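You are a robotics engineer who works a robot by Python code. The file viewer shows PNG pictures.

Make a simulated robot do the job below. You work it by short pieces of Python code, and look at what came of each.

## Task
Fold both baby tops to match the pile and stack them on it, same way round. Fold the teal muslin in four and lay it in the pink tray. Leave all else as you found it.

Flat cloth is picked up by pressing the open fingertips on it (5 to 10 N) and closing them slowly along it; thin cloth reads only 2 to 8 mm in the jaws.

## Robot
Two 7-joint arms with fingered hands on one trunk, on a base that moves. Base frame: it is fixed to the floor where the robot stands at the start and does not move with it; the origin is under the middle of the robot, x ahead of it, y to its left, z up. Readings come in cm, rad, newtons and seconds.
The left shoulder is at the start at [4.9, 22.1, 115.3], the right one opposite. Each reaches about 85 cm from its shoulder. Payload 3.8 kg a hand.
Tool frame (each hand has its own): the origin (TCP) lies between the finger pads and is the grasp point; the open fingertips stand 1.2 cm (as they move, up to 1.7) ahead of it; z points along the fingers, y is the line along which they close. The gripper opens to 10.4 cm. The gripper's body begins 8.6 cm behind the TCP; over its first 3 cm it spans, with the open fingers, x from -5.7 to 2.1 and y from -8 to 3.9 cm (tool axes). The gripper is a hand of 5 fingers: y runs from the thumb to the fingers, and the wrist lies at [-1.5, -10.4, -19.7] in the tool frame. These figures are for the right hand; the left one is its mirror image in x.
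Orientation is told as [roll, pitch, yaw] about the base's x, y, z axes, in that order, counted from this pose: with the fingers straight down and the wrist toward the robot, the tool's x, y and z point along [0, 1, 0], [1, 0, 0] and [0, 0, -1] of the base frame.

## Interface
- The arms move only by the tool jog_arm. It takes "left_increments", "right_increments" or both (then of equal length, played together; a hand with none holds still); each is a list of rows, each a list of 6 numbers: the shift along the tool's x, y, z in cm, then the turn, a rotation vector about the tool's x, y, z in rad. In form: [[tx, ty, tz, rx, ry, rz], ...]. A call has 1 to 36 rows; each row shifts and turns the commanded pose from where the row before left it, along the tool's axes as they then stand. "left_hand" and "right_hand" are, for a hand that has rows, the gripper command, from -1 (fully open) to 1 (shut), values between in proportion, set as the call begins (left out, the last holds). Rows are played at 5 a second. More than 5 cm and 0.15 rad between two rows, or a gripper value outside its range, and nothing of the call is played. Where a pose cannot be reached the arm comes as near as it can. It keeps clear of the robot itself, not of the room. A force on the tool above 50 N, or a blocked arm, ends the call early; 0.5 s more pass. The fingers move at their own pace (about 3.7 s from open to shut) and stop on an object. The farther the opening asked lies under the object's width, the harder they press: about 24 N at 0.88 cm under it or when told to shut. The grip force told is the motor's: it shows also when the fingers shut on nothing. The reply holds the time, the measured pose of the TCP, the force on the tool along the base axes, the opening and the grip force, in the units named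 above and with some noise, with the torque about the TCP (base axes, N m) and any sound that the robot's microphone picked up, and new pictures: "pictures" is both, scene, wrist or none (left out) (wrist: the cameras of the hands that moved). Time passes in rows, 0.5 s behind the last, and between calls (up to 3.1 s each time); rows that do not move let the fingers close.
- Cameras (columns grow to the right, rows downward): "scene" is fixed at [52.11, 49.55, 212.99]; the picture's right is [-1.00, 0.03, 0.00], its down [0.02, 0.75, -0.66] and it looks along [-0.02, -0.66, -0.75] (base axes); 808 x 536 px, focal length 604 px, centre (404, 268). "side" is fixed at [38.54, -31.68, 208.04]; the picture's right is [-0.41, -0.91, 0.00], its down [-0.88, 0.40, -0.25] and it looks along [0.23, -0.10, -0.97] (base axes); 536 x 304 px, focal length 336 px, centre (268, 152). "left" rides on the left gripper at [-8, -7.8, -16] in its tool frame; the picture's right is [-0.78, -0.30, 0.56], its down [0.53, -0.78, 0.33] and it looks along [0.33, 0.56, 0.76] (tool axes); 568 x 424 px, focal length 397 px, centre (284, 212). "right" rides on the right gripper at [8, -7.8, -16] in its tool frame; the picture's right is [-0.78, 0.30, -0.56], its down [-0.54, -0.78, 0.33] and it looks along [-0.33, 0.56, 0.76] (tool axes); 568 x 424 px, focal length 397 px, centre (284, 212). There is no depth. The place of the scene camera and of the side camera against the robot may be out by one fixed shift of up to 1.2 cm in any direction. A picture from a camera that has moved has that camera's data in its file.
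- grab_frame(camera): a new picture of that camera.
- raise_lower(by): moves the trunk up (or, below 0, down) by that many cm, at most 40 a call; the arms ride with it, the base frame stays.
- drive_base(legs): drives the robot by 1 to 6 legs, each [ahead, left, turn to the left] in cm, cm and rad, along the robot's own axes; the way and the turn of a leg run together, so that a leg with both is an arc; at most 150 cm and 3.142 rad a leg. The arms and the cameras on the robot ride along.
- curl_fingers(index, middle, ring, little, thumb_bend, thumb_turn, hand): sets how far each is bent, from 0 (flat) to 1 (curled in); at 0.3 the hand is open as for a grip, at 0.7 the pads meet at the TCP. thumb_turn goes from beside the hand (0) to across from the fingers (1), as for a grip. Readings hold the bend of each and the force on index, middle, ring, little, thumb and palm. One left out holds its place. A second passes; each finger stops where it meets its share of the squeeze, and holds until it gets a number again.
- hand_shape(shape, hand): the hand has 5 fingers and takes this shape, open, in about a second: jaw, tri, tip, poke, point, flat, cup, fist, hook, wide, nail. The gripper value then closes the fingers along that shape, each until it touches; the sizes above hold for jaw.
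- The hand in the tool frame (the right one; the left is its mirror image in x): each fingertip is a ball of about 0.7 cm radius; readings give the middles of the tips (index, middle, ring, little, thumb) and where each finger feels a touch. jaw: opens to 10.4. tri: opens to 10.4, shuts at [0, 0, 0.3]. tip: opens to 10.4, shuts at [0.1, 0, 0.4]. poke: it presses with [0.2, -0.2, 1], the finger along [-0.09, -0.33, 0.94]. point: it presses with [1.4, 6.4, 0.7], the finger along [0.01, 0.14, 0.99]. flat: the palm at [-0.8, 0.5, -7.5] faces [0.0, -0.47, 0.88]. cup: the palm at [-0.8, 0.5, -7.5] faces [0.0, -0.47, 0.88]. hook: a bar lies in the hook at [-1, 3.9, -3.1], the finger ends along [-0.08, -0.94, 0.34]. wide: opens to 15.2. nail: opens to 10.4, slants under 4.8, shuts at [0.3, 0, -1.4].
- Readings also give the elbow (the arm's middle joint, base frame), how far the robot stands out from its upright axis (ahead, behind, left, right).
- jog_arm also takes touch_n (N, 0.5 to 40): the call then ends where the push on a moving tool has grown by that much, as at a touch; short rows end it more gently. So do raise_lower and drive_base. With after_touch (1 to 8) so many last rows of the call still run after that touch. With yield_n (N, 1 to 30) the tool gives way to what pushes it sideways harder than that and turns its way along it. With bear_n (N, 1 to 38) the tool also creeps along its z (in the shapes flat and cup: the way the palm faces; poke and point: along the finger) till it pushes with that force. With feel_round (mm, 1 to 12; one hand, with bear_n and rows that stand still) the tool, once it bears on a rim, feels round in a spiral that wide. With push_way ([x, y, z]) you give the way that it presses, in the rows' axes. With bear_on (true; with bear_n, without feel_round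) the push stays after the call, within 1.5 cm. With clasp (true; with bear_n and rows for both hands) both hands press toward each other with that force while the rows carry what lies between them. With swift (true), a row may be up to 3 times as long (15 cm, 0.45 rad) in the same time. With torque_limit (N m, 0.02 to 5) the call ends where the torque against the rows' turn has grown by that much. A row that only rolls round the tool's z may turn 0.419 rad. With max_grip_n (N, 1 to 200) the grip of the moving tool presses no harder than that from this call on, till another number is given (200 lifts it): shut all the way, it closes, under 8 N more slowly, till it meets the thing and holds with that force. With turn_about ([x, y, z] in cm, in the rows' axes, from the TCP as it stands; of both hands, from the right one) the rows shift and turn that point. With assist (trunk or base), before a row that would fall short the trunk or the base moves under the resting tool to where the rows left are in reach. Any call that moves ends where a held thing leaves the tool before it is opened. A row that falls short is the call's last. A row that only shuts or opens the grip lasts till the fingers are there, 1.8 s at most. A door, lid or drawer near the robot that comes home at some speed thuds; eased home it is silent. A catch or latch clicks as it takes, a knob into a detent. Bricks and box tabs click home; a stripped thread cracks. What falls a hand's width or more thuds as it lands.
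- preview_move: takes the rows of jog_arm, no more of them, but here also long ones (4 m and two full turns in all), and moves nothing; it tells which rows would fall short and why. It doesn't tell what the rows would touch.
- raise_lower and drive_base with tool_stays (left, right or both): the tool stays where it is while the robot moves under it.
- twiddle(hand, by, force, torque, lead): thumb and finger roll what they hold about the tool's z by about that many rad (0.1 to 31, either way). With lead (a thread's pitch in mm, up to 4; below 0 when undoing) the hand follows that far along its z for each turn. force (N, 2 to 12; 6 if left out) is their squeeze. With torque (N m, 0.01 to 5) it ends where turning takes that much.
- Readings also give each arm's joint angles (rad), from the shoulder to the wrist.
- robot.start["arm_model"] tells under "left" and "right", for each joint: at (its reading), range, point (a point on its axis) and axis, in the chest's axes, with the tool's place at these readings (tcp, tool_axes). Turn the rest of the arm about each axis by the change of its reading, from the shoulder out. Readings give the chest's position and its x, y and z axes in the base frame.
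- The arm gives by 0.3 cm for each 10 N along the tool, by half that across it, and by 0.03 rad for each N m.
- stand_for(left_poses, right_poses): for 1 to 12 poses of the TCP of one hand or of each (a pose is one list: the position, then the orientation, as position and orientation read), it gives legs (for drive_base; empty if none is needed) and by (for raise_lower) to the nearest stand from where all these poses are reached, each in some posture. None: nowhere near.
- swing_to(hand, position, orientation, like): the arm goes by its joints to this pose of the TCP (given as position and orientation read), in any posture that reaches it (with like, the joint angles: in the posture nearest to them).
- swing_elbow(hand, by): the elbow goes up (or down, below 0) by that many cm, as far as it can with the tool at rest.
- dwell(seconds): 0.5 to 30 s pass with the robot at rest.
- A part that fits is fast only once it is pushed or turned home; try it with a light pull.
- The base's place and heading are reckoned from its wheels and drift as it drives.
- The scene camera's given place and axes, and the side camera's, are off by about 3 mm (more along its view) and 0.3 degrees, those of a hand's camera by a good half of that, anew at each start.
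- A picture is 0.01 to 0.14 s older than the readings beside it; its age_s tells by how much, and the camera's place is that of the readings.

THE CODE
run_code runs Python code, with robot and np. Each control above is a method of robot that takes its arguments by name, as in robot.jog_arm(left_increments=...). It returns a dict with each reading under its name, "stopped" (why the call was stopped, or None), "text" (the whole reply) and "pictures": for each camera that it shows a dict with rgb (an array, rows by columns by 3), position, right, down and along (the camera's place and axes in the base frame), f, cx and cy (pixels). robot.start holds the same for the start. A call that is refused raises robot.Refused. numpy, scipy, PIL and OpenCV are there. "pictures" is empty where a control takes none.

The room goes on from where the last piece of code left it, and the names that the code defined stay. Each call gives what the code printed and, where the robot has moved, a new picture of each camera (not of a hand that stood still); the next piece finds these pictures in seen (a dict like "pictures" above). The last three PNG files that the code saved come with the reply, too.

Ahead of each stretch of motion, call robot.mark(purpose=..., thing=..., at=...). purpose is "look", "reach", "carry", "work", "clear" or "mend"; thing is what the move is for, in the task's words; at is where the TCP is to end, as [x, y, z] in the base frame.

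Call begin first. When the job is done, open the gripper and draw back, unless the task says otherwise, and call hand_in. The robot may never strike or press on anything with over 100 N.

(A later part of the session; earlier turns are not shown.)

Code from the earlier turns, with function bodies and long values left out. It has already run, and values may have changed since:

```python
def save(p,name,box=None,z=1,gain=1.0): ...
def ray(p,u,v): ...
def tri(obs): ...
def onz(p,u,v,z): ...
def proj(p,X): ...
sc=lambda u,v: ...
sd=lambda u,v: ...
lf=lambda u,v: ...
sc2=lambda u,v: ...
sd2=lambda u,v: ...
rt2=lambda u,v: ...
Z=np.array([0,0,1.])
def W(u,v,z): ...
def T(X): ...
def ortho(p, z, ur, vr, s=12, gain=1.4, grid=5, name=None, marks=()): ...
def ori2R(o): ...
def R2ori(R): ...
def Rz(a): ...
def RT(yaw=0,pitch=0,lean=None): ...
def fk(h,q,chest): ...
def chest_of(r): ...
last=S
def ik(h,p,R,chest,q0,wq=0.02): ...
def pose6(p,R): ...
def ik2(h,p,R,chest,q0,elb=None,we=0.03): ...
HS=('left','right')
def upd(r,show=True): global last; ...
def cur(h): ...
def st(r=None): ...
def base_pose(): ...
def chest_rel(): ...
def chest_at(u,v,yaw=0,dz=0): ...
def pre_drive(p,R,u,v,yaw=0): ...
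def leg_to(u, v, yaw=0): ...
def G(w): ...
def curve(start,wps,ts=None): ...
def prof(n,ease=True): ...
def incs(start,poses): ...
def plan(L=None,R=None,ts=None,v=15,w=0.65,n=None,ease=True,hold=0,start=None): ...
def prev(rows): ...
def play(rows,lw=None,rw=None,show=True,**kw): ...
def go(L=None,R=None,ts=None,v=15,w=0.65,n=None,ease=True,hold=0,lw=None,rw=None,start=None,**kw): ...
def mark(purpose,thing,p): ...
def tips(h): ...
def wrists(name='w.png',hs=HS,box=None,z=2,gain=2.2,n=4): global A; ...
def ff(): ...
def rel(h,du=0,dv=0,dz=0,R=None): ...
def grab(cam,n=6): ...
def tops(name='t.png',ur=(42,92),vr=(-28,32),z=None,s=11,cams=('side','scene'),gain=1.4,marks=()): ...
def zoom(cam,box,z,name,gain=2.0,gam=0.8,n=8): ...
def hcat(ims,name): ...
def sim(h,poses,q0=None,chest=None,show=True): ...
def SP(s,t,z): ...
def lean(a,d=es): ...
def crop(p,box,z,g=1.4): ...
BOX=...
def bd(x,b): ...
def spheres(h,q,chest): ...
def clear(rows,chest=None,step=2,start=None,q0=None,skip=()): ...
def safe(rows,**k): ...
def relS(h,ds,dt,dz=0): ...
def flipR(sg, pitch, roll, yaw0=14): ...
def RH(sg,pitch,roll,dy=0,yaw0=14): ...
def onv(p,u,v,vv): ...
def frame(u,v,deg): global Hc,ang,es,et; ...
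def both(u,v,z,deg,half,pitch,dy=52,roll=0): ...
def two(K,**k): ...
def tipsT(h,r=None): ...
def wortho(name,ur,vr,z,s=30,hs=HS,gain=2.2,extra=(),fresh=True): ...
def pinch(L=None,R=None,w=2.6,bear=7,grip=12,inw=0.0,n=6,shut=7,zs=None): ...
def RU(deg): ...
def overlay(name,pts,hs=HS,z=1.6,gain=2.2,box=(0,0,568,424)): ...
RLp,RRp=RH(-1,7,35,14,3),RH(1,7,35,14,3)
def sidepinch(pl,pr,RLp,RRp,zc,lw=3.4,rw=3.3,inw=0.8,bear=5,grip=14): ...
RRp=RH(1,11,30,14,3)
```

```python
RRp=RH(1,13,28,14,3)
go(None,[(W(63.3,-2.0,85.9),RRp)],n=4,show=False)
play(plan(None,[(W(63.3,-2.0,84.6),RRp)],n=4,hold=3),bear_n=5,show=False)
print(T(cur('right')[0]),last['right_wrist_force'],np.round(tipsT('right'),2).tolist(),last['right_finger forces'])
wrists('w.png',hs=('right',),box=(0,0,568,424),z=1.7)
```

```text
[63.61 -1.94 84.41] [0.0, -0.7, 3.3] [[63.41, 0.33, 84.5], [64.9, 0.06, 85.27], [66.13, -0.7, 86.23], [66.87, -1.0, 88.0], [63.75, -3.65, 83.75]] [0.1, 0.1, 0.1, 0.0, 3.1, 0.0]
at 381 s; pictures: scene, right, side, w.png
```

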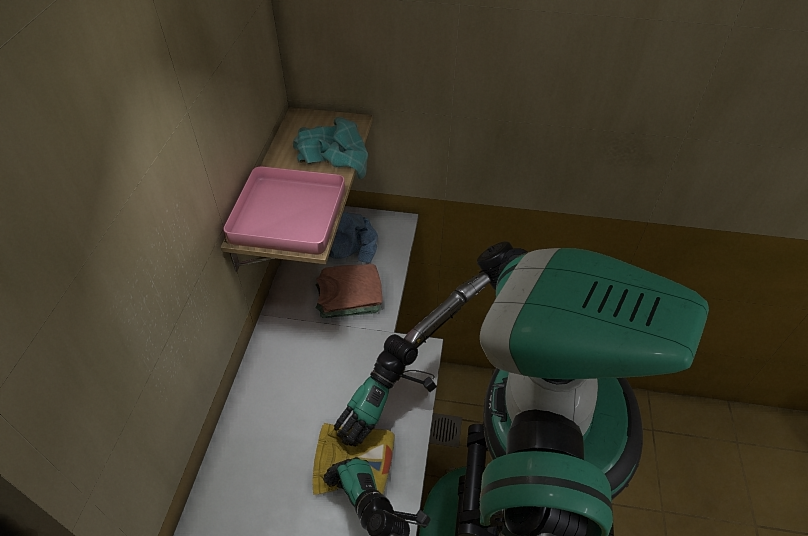

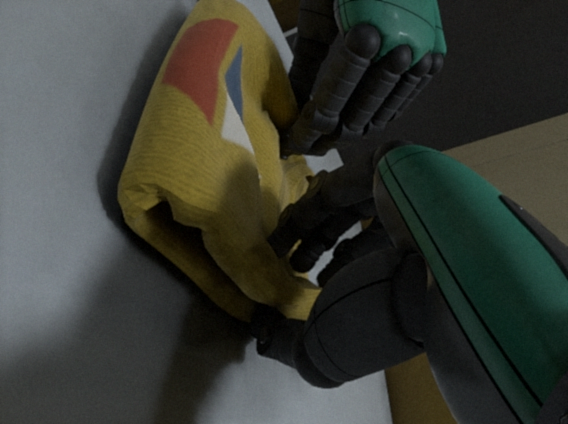

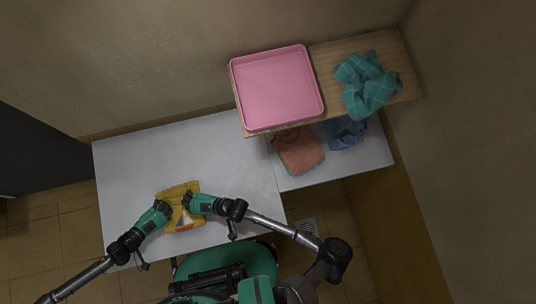

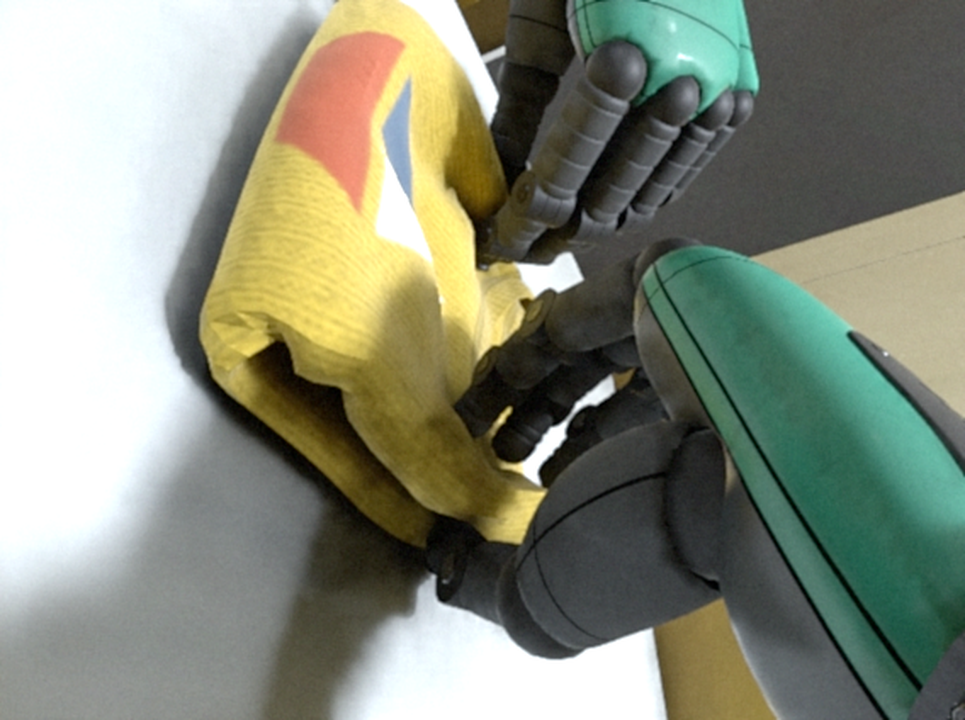

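```python
RRp=RH(1,8,28,14,3)
play(plan(None,[(cur('right')[0]+W(0,0.1,-0.3),RRp)],n=3,hold=2),bear_n=7,show=False)
print(T(cur('right')[0]),last['right_wrist_force'],np.round(tipsT('right'),2).tolist(),last['right_finger forces'])
dn=cur('right')[1].T@(-Z)
rr={'right':[list(np.array([0,(0.2 if 1<=i<=3 else 0),0])+(0.05*dn if i<4 else 0))+[0,0,0] for i in range(8)]}
play(rr,bear_n=7,max_grip_n=14,rw=0,show=False)
print(T(cur('right')[0]),last['right_wrist_force'],last['right_fingertips'])
mark('carry','yellow baby top',W(73.2,-36.3,88.5))
go([rel('left',0,0,2.7)],[rel('right',0,0,87.6-T(cur('right')[0])[2])],n=6)
print(last['left_fingertips'],last['right_fingertips'])
wrists('w.png',box=(0,0,568,424),z=1.5)
```

```text
[63.56 -1.71 84.27] [-0.4, -0.6, 7.0] [[63.46, 0.42, 84.07], [64.92, 0.08, 84.87], [66.12, -0.91, 85.96], [66.72, -1.08, 87.59], [63.7, -3.51, 83.78]] [0.1, 0.0, 0.0, 0.1, 4.3, 0.1]
[63.63 -1.09 84.35] [-0.7, -1.9, 8.8] [[0.54, 1.24, 0.33], [-1.1, 1.2, 0.39], [-2.67, 0.85, 0.0], [-4.29, 1.04, -1.18], [0.08, -0.42, 0.03]]
t 385.8 stopped None
  L uvz [63.09  9.95 87.46] rpy [ 35. -14. -79.] F [ 0.3 -0.2  0. ] w 0.0 g 14.1 elb [ 36.  50. 112.] q [ 0.79  1.19 -1.42  2.28  0.07 -0.4   0.27]
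  R uvz [63.67 -1.14 87.02] rpy [-28. -14.  84.] F [ 0.  -0.2 -0.8] w 0.53 g 7.1 elb [ 34. -40. 102.] q [ 0.33  0.83 -0.81  2.15 -2.31  0.65  2.46]
  TEXT: ["left joints allow a turn about the tool's z of: [4.363, -2.618]", "right joints allow a turn about the tool's z of: [0.524, -4.712]", 'stops so far: 1']
[[-0.72, 1.57, 0.38], [1.23, 0.36, 0.6], [2.81, 0.03, -0.02], [4.22, 0.28, -1.12], [-0.19, -0.08, 0.36]] [[0.6, 1.03, 0.42], [-1.09, 1.02, 0.45], [-2.63, 0.55, 0.02], [-4.27, 0.69, -1.18], [0.01, -0.59, 0.14]]
at 386 s; pictures: scene, right, left, side, w.png
```

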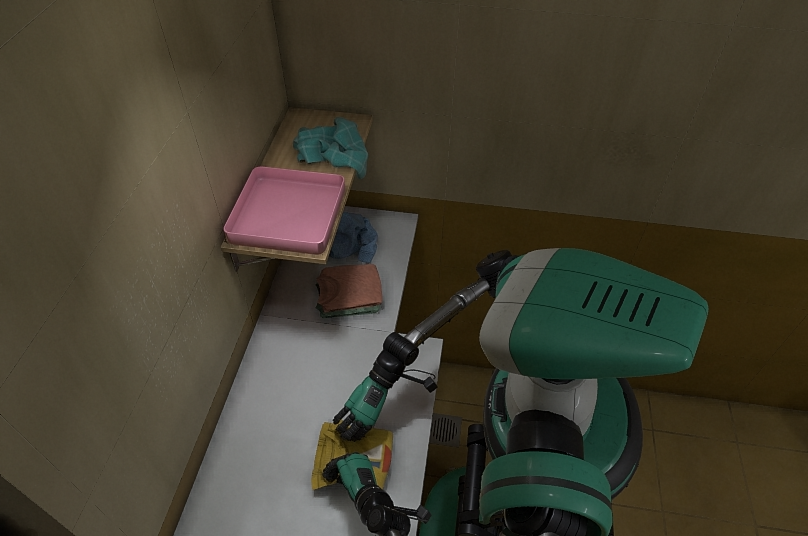

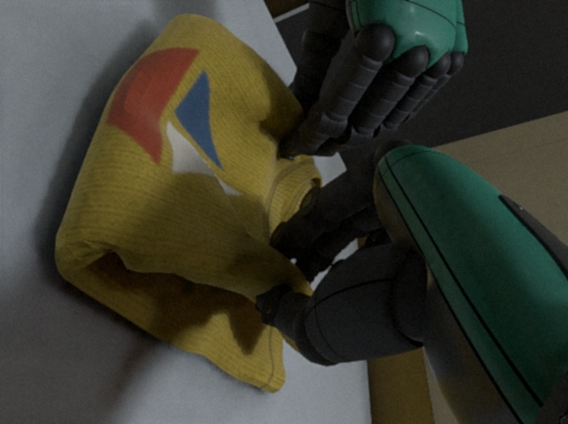

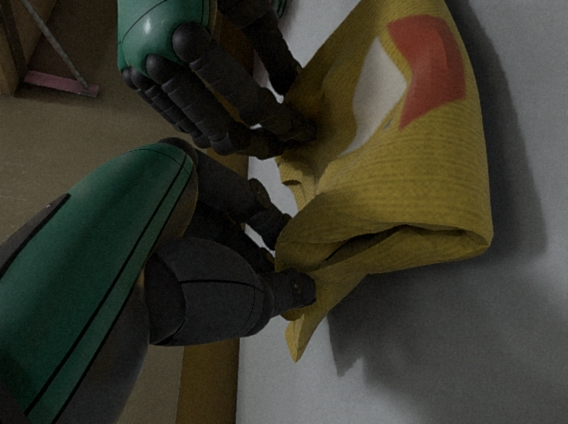

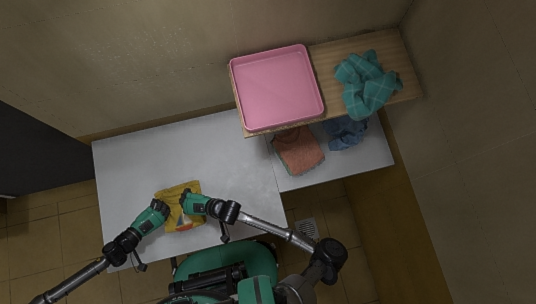

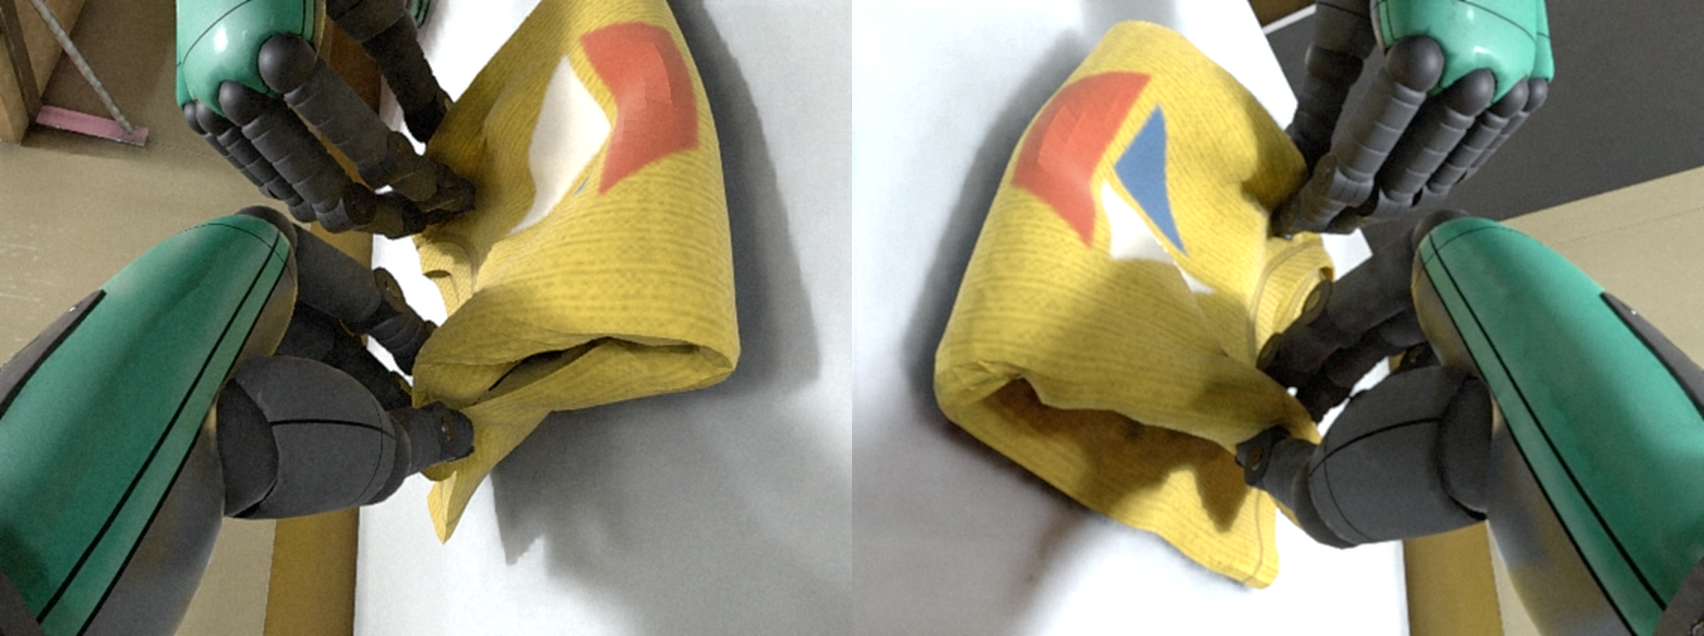

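```python
mark('mend','yellow baby top',W(63,-1.5,84.3))
go([rel('left',0,0,-2.7)],[rel('right',0,-0.4,-2.2)],n=5,show=False)
RRp=RH(1,7,22,14,3)
go(None,[rel('right',0,-0.2,0.7),(W(63,-1.6,88.3),RRp)],ts=[1,1.9],n=10,rw=5.2)
wrists('w.png',hs=('right',),box=(0,0,568,424),z=1.7)
wortho('y.png',(52,74),(-8,12),83.4,s=36,hs=('right',),fresh=False)
tops('t.png',ur=(44,76),vr=(-12,20),s=24,z=84)
print(np.round(tipsT('right'),2).tolist())
```

```text
t 390.5 stopped None
  L uvz [63.14  9.98 84.8 ] rpy [ 35. -14. -79.] F [0.1 0.  1.4] w 0.0 g 13.7 elb [ 36.  49. 110.] q [ 0.71  1.15 -1.39  2.21 -0.02 -0.36  0.31]
  R uvz [63.01 -1.54 88.23] rpy [-22. -12.  83.] F [ 0.  -0.4 -0.7] w 5.05 g 0.0 elb [ 35. -40. 102.] q [ 0.4   0.83 -0.8   2.17 -2.22  0.79  2.53]
  TEXT: ["right joints allow a turn about the tool's z of: [0.524, -4.712]", 'stops so far: 1']
[[63.01, 1.83, 88.31], [64.62, 1.48, 88.87], [65.95, 1.23, 89.9], [66.91, 0.92, 91.55], [62.66, -4.78, 87.25]]
at 390 s; pictures: scene, right, left, side, w.png, y.png, t.png
```

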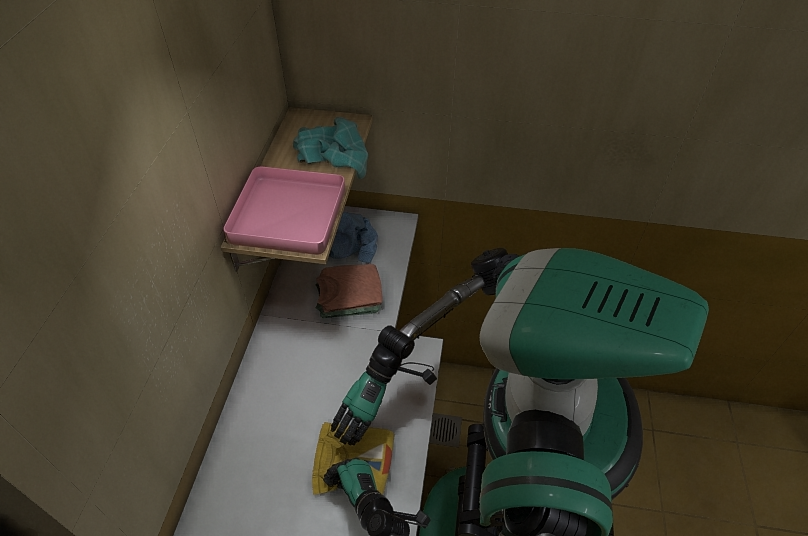

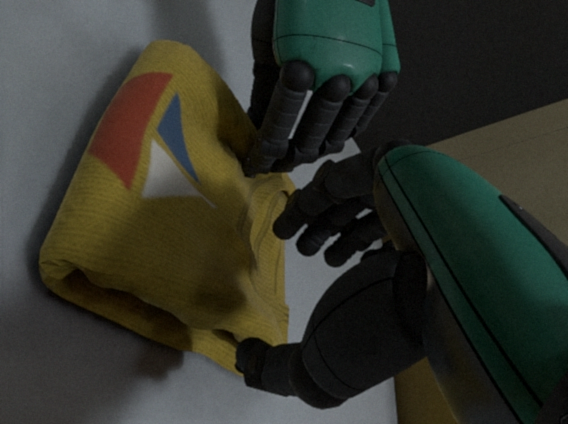

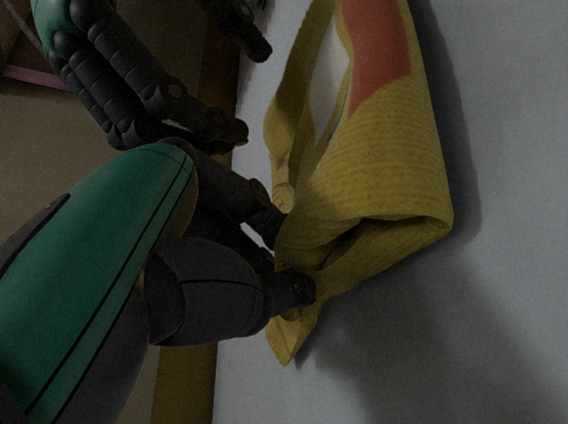

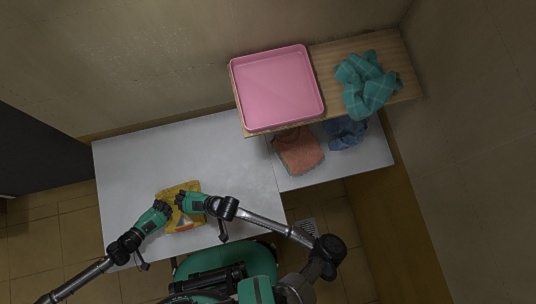

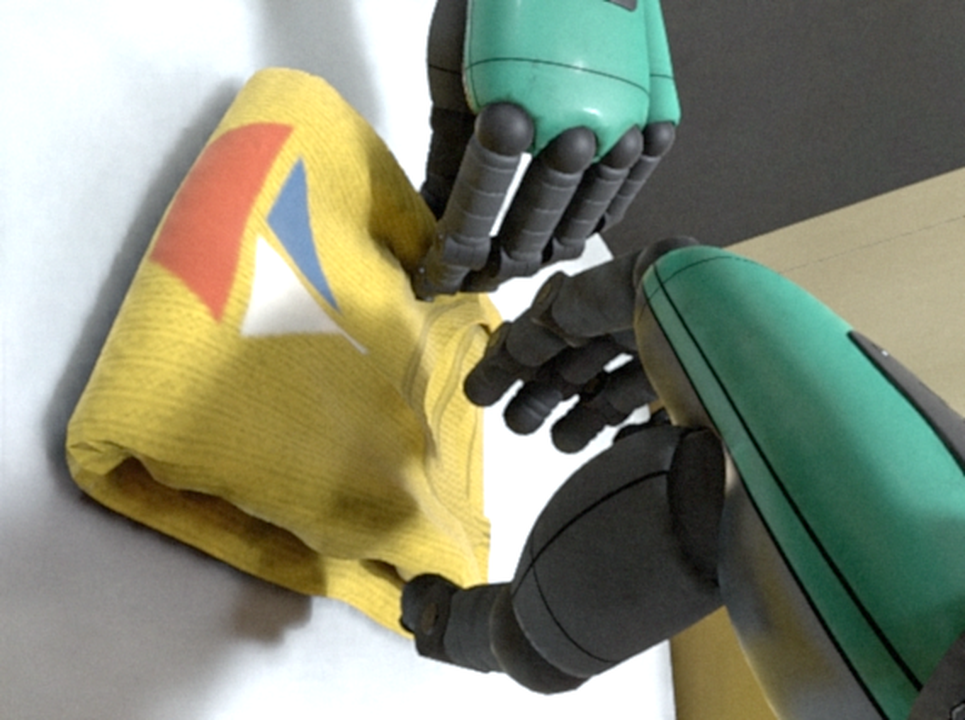

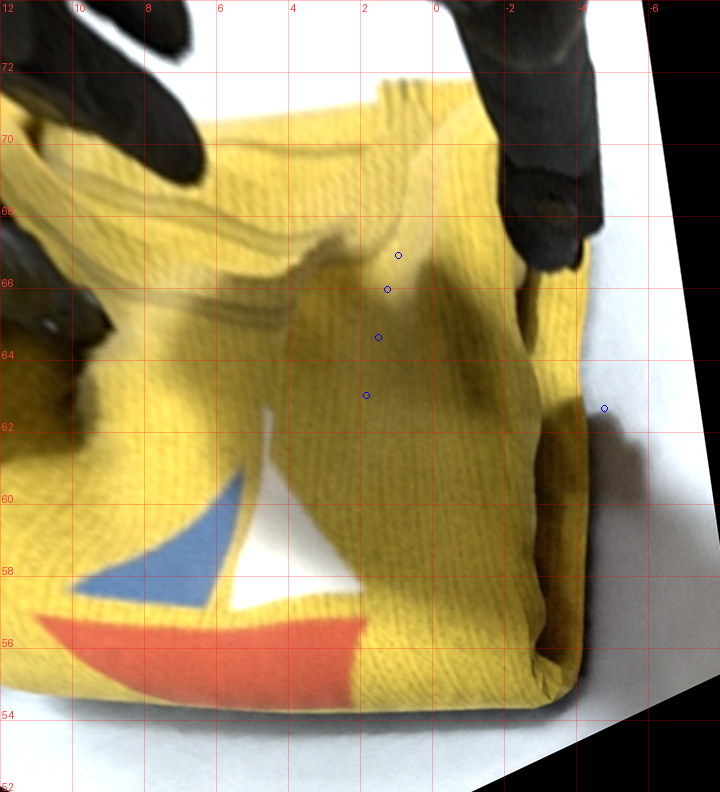

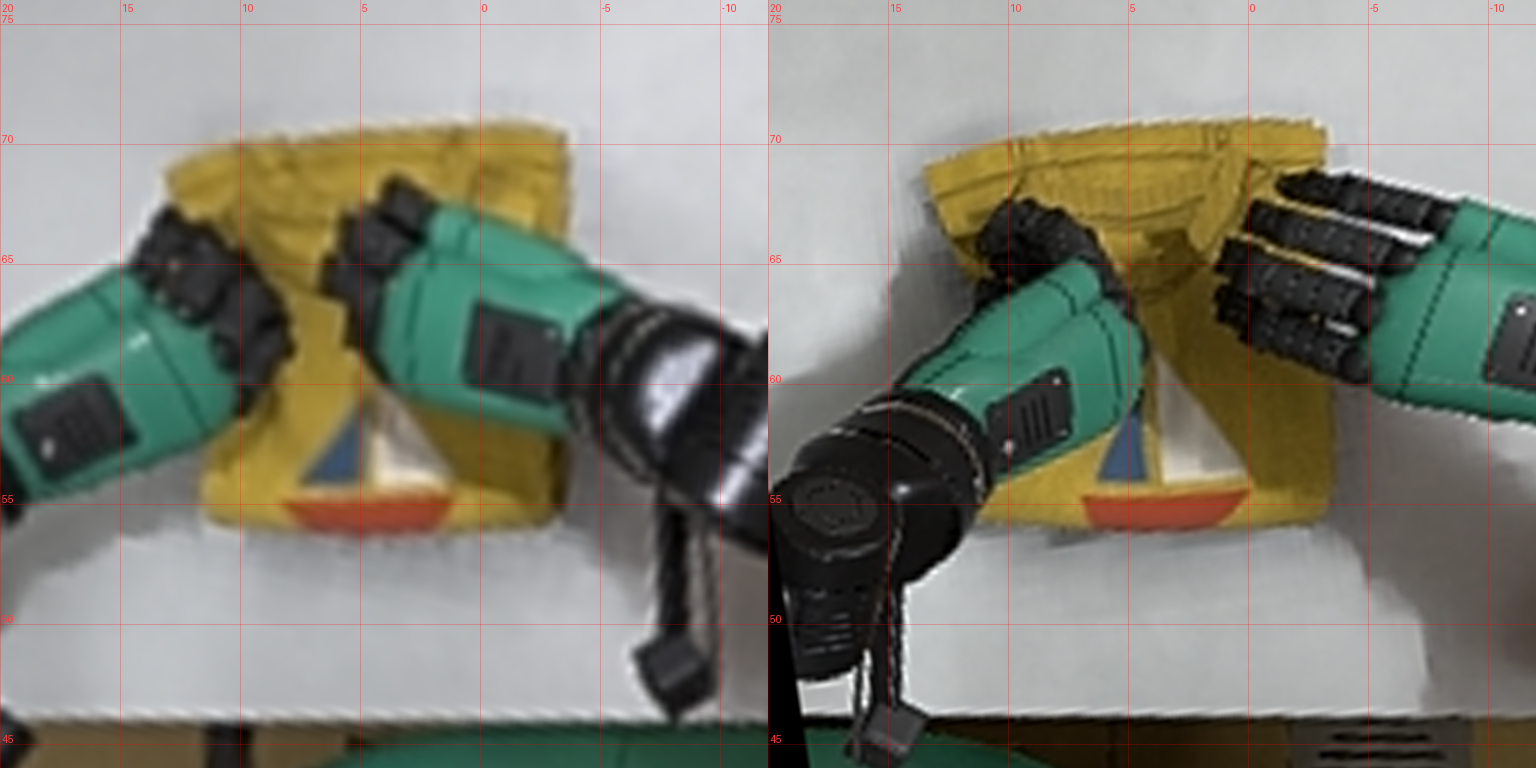

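```python
RRp=RH(1,1.5,20,14,3)
go(None,[(W(62.5,-2.1,85.7),RRp)],n=4,show=False)
play(plan(None,[(W(62.5,-2.1,84.3),RRp)],n=4,hold=3),bear_n=7,show=False)
print(T(cur('right')[0]),last['right_wrist_force'],np.round(tipsT('right'),2).tolist(),last['right_finger forces'])
wrists('y.png',hs=('right',),box=(0,0,568,424),z=1.5)
rr={'right':[[0,(0.25 if 1<=i<=6 else 0),0,0,0,0] for i in range(12)]}
play(rr,bear_n=7,max_grip_n=11,rw=0,show=False)
print(T(cur('right')[0]),last['right_wrist_force'],last['right_fingertips'],last['right_grip_force'])
wrists('z.png',hs=('right',),box=(0,0,568,424),z=1.5)
```

```text
[62.73 -2.02 84.39] [1.2, -1.8, 8.5] [[62.84, 1.34, 84.2], [64.45, 0.98, 84.71], [65.83, 0.77, 85.7], [66.85, 0.56, 87.33], [62.22, -5.31, 83.69]] [0.0, 0.0, 0.1, 0.0, 2.6, 0.0]
[62.98 -0.61 84.42] [-0.7, -2.1, 6.9] [[0.46, 2.16, 0.28], [-1.18, 0.72, 0.42], [-2.8, 1.08, 0.06], [-4.23, 1.23, -1.28], [0.35, 0.3, 0.09]] 10.2
at 399 s; pictures: scene, right, side, y.png, z.png
```

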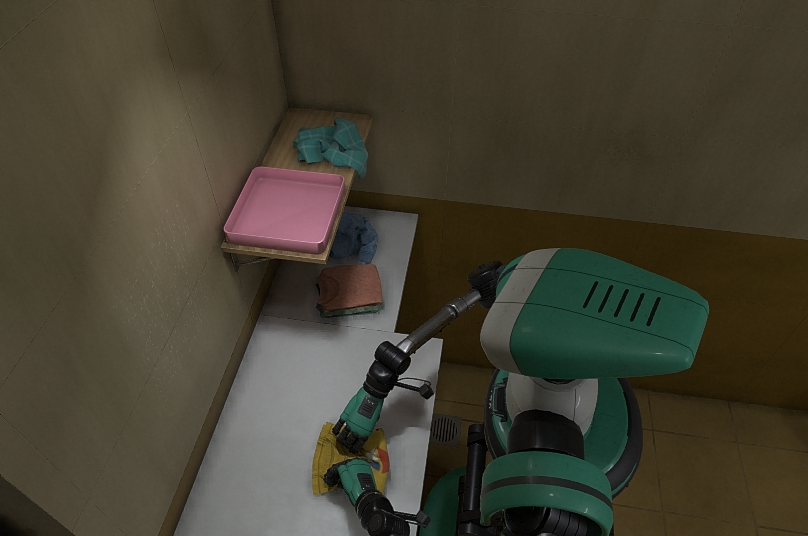

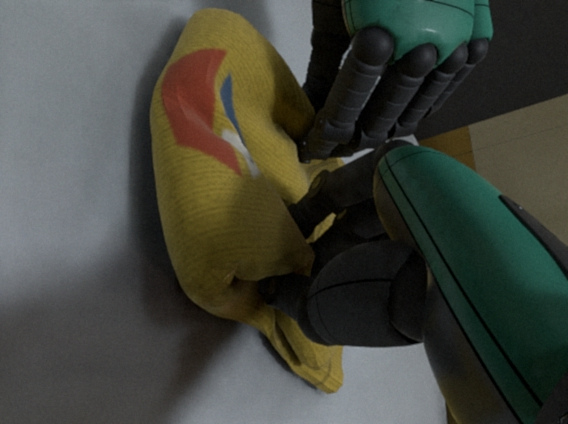

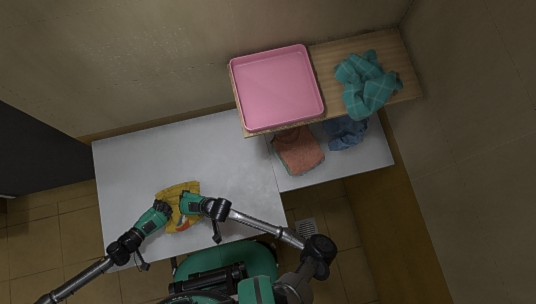

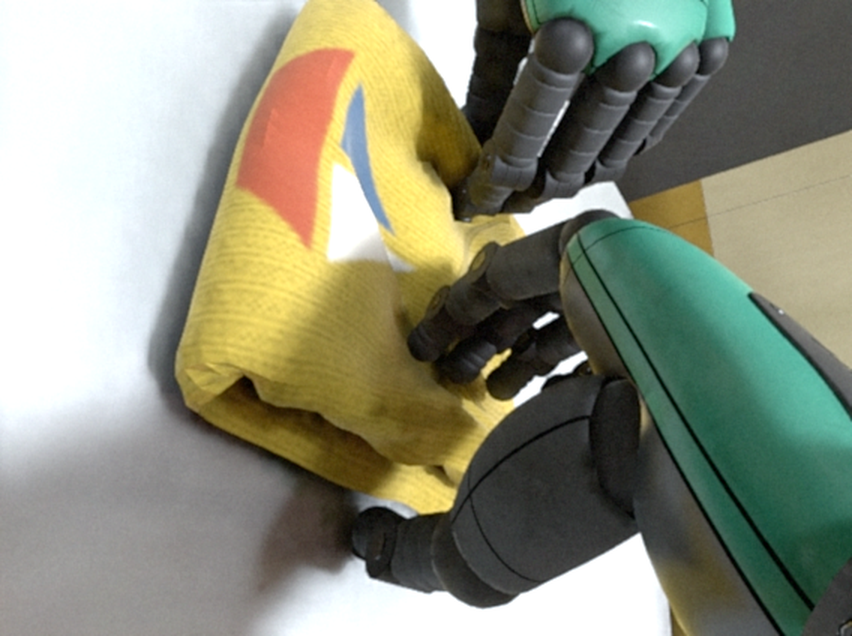

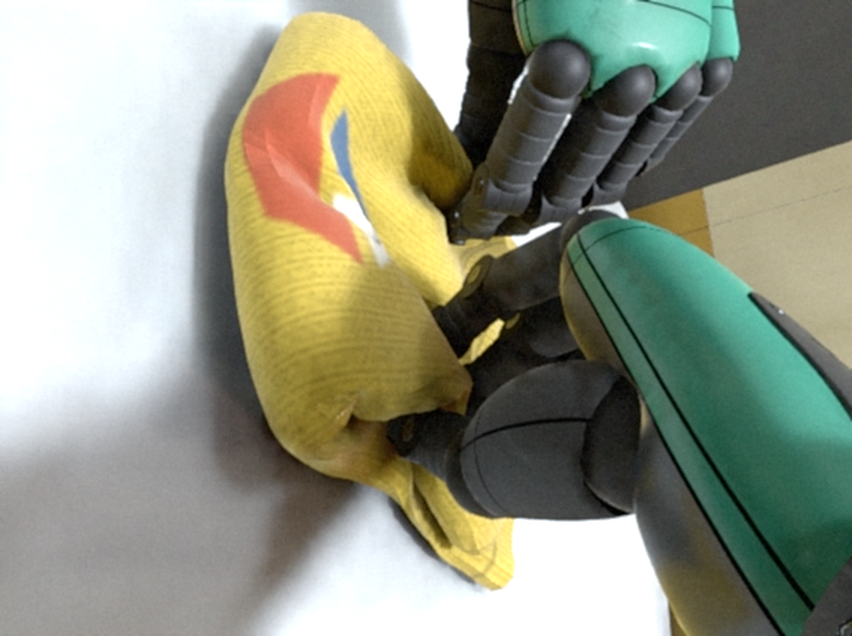

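```python
print(BOX)
st()
```

```text
{'shelf': ([71.6, -80, 115.2], [98, -23.7, 117.6]), 'tray': ([72.2, -47, 117.4], [94.5, -24.6, 121.6]), 'wall': ([95.3, -100, 0], [120, 36, 250]), 'rwall': ([-50, -100, 0], [120, -77.5, 250]), 'table': ([46, -31.8, 79], [96, 34, 82.9]), 'stable': ([58.6, -77, 79], [96, -31.8, 82.9]), 'strutL0': ([91, -29.3, 107.2], [96, -26.900000000000002, 115.5]), 'strutL1': ([86, -29.3, 109.4], [91, -26.900000000000002, 115.5]), 'strutL2': ([81, -29.3, 111.8], [86, -26.900000000000002, 115.5]), 'strutL3': ([76, -29.3, 114], [81, -26.900000000000002, 115.5]), 'strutR0': ([91, -74.2, 107.2], [96, -71.8, 115.5]), 'strutR1': ([86, -74.2, 109.4], [91, -71.8, 115.5]), 'strutR2': ([81, -74.2, 111.8], [86, -71.8, 115.5]), 'strutR3': ([76, -74.2, 114], [81, -71.8, 115.5])}
t 398.5 stopped None
  L uvz [63.1   9.96 84.82] rpy [ 35. -14. -79.] F [ 0.2 -0.3  1. ] w 0.0 g 13.9 elb [ 36.  49. 110.] q [ 0.71  1.15 -1.39  2.21 -0.02 -0.36  0.31]
  R uvz [62.98 -0.61 84.42] rpy [-20.  -7.  80.] F [-0.7 -2.1  6.9] w 0.43 g 10.2 elb [ 35. -38. 100.] q [ 0.39  0.72 -0.85  2.09 -2.36  0.88  2.58]
  TEXT: ["right joints allow a turn about the tool's z of: [0.349, -4.887]", 'stops so far: 1']
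at 399 s; pictures: none, as the robot has not moved
```

```python
mark('carry','yellow baby top',W(74.5,-41.6,88.5))
rows=plan([rel('left',0,0,3.5)],[rel('right',0,0,3.9)],n=6,hold=1)
if safe(rows):
    play(rows)
print(last['left_fingertips'],last['right_fingertips'])
wrists('w.png')
tops('t.png',ur=(46,80),vr=(-14,22),s=16,z=85)
```

```text
clearance left {'table': (np.float64(3.9), 'thumb', 0)} ikerr 0.0
 clearance right {} ikerr 0.0
preview 7 rows: every row is in reach
left fingertips at the last pose, as now bent (base frame): [[63.6, -3.2, 87.9], [65.2, -1.9, 88.6], [66.2, -1.2, 89.8], [66.7, -1.1, 91.6], [63.9, -1.6, 87.9]]
right fingertips at the last pose, as now bent (base frame): [[62.2, -9.7, 87.7], [63.3, -11.7, 87.9], [64.6, -12.0, 88.9], [65.6, -12.3, 90.6], [61.7, -11.6, 87.7]]
t 400.3 stopped None
  L uvz [63.16 10.02 88.23] rpy [ 35. -14. -79.] F [ 0.1 -0.6 -0.1] w 0.0 g 14.3 elb [ 36.  50. 112.] q [ 0.81  1.2  -1.41  2.3   0.11 -0.41  0.25]
  R uvz [62.98 -0.58 87.93] rpy [-19.  -6.  80.] F [-0.1  0.  -0.7] w 0.4 g 10.9 elb [ 36. -38. 101.] q [ 0.43  0.72 -0.81  2.16 -2.33  0.98  2.62]
  TEXT: ["left joints allow a turn about the tool's z of: [4.363, -2.618]", "right joints allow a turn about the tool's z of: [0.524, -5.061]", 'stops so far: 1']
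[[-0.72, 1.57, 0.38], [1.23, 0.36, 0.6], [2.81, 0.03, -0.02], [4.22, 0.28, -1.12], [-0.19, -0.08, 0.36]] [[0.52, 2.25, 0.39], [-1.17, 0.56, 0.46], [-2.8, 1.08, 0.06], [-4.23, 1.23, -1.28], [0.3, 0.33, 0.11]]
at 400 s; pictures: scene, right, left, side, w.png, t.png
```

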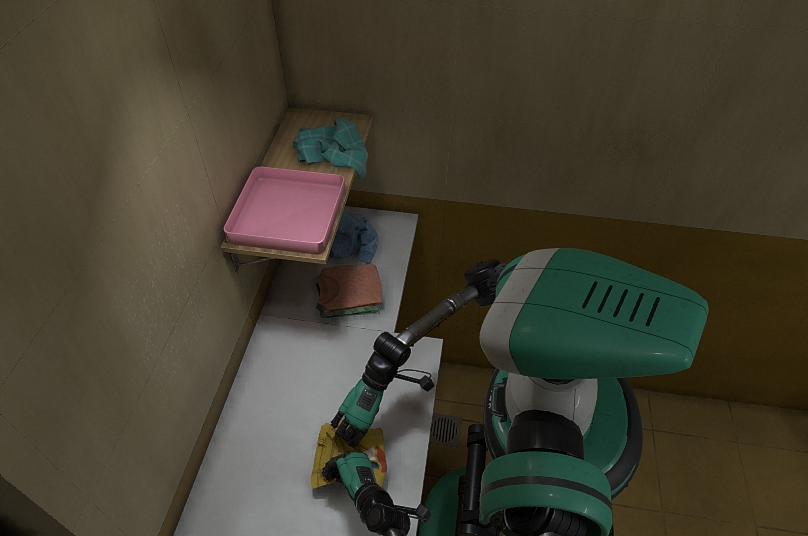

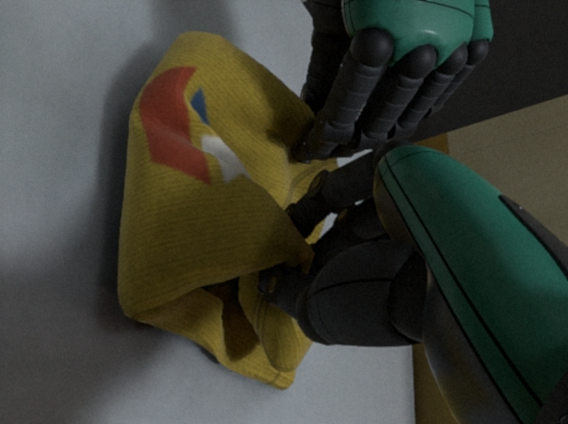

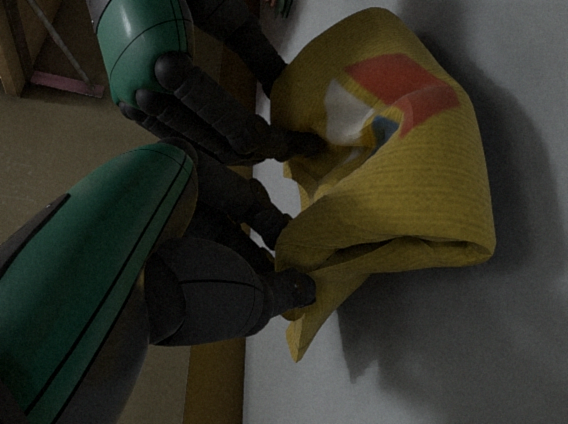

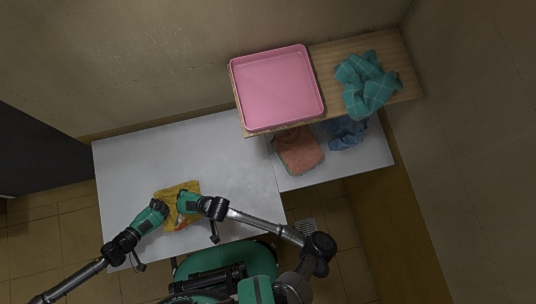

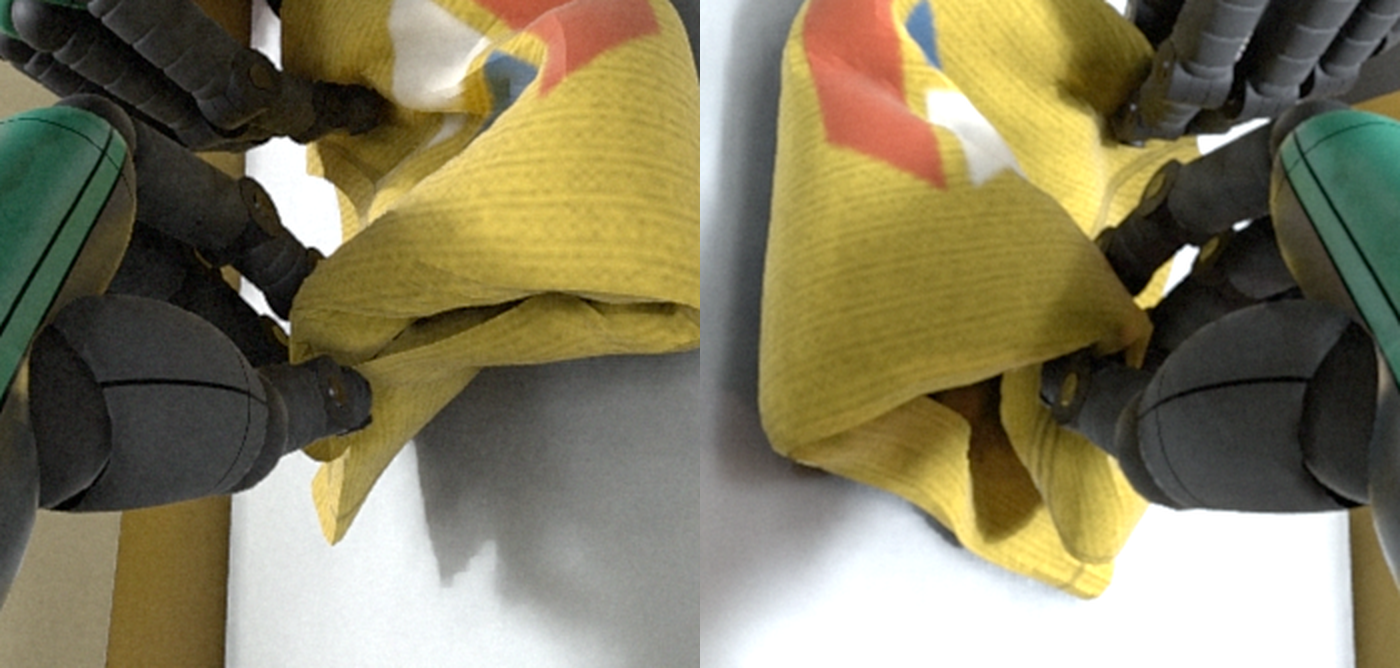

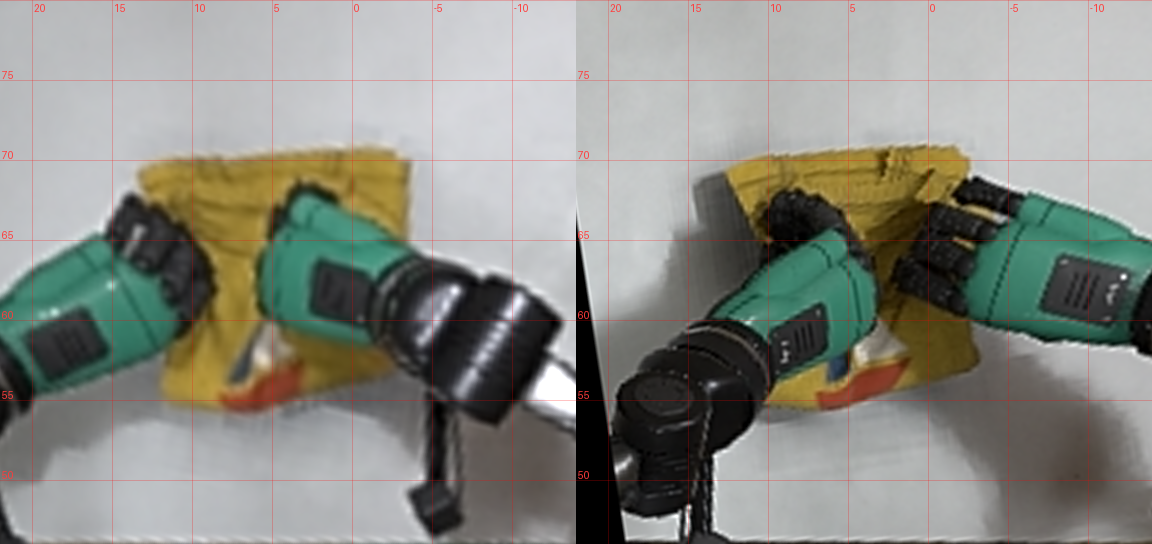

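```python
for stand in [(20,-15),(21,-17)]:
    ch=chest_at(stand[0],stand[1],0,0)
    print('stand',stand,'shoulders', T(ch[0]))
    RL=cur('left')[1];RR=cur('right')[1]
    Q=Rz(np.radians(12.3))
    print('L');sim('left',[(W(54.6,-23,85.8),RL),(W(62,-28,96),Rz(np.radians(6))@RL),(W(70,-37,95),Q@RL),(W(73,-36.5,88.5),Q@RL)],chest=ch)
    print('R');sim('right',[(W(54.5,-33.6,85.4),RR),(W(54.5,-34,85),RH(1,35,20,20,3)),(W(62,-39,96),RH(1,25,25,20,9)),(W(73,-47,95),RH(1,20,30,20,15)),(W(76,-46.7,88.5),RH(1,20,30,20,15))],chest=ch)
print(last['stands out'] if 'stands out' in last else [k for k in last])
tops('t.png',ur=(40,90),vr=(-60,-10),s=14,z=82.9)
```

```text
stand (20, -15) shoulders [ 19.25 -15.06 122.06]
L
[ 55. -23.  86.] q [ 0.28  0.53 -1.11  2.18 -0.06 -0.81 -0.14] err 0.0 elb [30. 20. 96.] wr [ 42. -11. 100.]
[ 62. -28.  96.] q [ 0.81  0.34 -1.24  2.07  0.13 -1.11  0.12] err 0.0 elb [ 43.  14. 101.] wr [ 48. -17. 110.]
[ 70. -37.  95.] q [ 1.12  0.02 -1.43  1.53  0.17 -1.    0.37] err 0.0 elb [ 49.   4. 107.] wr [ 55. -28. 109.]
[ 73. -36.  88.] q [ 1.01 -0.01 -1.42  1.32  0.07 -0.81  0.35] err 0.0 elb [ 47.   4. 105.] wr [ 58. -27. 103.]
R
[ 54. -34.  85.] q [-0.    1.42 -0.54  2.28 -1.78  0.44  2.24] err 0.0 elb [ 25. -66. 116.] wr [ 47. -45. 103.]
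[ 55. -34.  85.] q [ 0.1   1.39 -0.85  1.9   0.05  0.72  0.39] err 0.0 elb [ 25. -65. 114.] wr [ 47. -54.  93.]
[ 62. -39.  96.] q [ 0.35  1.53 -0.71  1.91 -0.22  0.77  0.88] err 0.0 elb [ 26. -66. 119.] wr [ 55. -58. 106.]
[ 73. -47.  95.] q [ 0.92  1.16 -1.03  1.23 -0.48  1.18  0.94] err 0.0 elb [ 34. -63. 114.] wr [ 66. -65. 106.]
[ 76. -47.  88.] q [ 0.97  0.94 -1.13  0.89 -0.48  1.26  0.8 ] err 0.0 elb [ 39. -59. 111.] wr [ 69. -65.  99.]
stand (21, -17) shoulders [ 20.25 -17.06 122.06]
L
[ 55. -23.  86.] q [ 0.23  0.61 -1.09  2.24 -0.06 -0.78 -0.13] err 0.0 elb [30. 20. 97.] wr [ 42. -11. 100.]
[ 62. -28.  96.] q [ 0.74  0.4  -1.2   2.15  0.13 -1.12  0.07] err 0.0 elb [ 42.  14. 100.] wr [ 48. -17. 110.]
[ 70. -37.  95.] q [ 1.07  0.08 -1.4   1.63  0.15 -1.04  0.34] err 0.0 elb [ 49.   4. 106.] wr [ 55. -28. 109.]
[ 73. -36.  88.] q [ 0.96  0.06 -1.39  1.43  0.05 -0.84  0.32] err 0.0 elb [ 47.   4. 104.] wr [ 58. -27. 103.]
R
[ 54. -34.  85.] q [-0.36  0.86 -0.05  2.32 -2.    0.92  2.09] err 0.0 elb [ 19. -61. 103.] wr [ 47. -45. 103.]
[ 55. -34.  85.] q [ 0.05  1.37 -0.82  1.95  0.05  0.66  0.36] err 0.0 elb [ 26. -67. 114.] wr [ 47. -54.  93.]
[ 62. -39.  96.] q [ 0.33  1.55 -0.71  1.98 -0.21  0.71  0.87] err 0.0 elb [ 27. -68. 120.] wr [ 55. -58. 106.]
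[ 73. -47.  95.] q [ 0.85  1.19 -0.98  1.35 -0.5   1.11  0.96] err 0.0 elb [ 34. -65. 114.] wr [ 66. -65. 106.]
[ 76. -47.  88.] q [ 0.9   0.98 -1.08  1.04 -0.5   1.18  0.83] err 0.0 elb [ 39. -62. 110.] wr [ 69. -65.  99.]
[44.0, 38.0, 55.0, 47.0]
at 400 s; pictures: t.png
```

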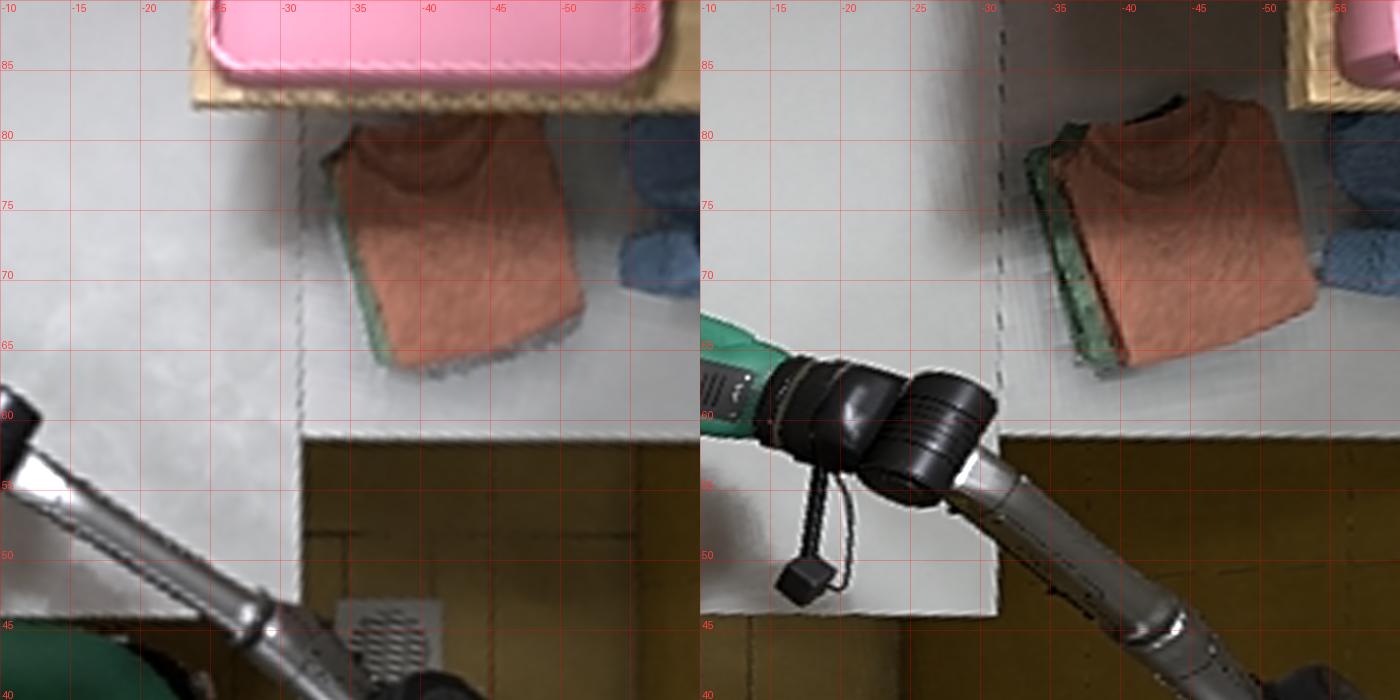

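```python
mark('carry','yellow baby top',W(54.5,-33.6,85.4))
L=[rel('left',-0.4,-1.0,-2.2),rel('left',-2.5,-7,-2.5),rel('left',-5.8,-16,-2.5)]
R=[rel('right',-0.4,-1.0,-2.3),rel('right',-2.5,-7,-2.6),rel('right',-5.8,-16,-2.6)]
rows=plan(L,R,ts=[0.22,0.55,1],v=10)
print(len(rows['left']))
if safe(rows,skip=('table',)):
    play(rows)
    wrists('w.png',box=(0,0,568,424),z=1.3)
    tops('t.png',ur=(40,74),vr=(-36,4),s=16,z=84.5)
```

```text
15
 clearance left {} ikerr 0.0
 clearance right {} ikerr 0.0
preview 15 rows: every row is in reach
left fingertips at the last pose, as now bent (base frame): [[55.0, -17.9, 85.4], [56.6, -16.6, 86.0], [57.6, -15.9, 87.3], [58.1, -15.8, 89.1], [55.3, -16.3, 85.4]]
right fingertips at the last pose, as now bent (base frame): [[53.7, -24.4, 85.0], [54.7, -26.5, 85.3], [56.0, -26.7, 86.4], [57.0, -27.0, 88.0], [53.1, -26.3, 85.2]]
t 403.7 stopped None
  L uvz [57.37 -6.04 85.77] rpy [ 35. -14. -79.] F [0.2 0.1 0.3] w 0.0 g 13.8 elb [ 41.  39. 101.] q [ 0.67  0.64 -1.48  2.2  -0.17 -0.85  0.3 ]
  R uvz [ 57.2  -16.66  85.35] rpy [-19.  -6.  80.] F [ 0.4  0.  -0.3] w 0.4 g 11.3 elb [ 28. -49. 116.] q [ 0.09  1.45 -0.65  2.29 -1.78  0.41  2.25]
  TEXT: ["left joints allow a turn about the tool's z of: [4.189, -1.571]", "right joints allow a turn about the tool's z of: [0.0, -4.189]", 'stops so far: 1']
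at 404 s; pictures: scene, right, left, side, w.png, t.png
```

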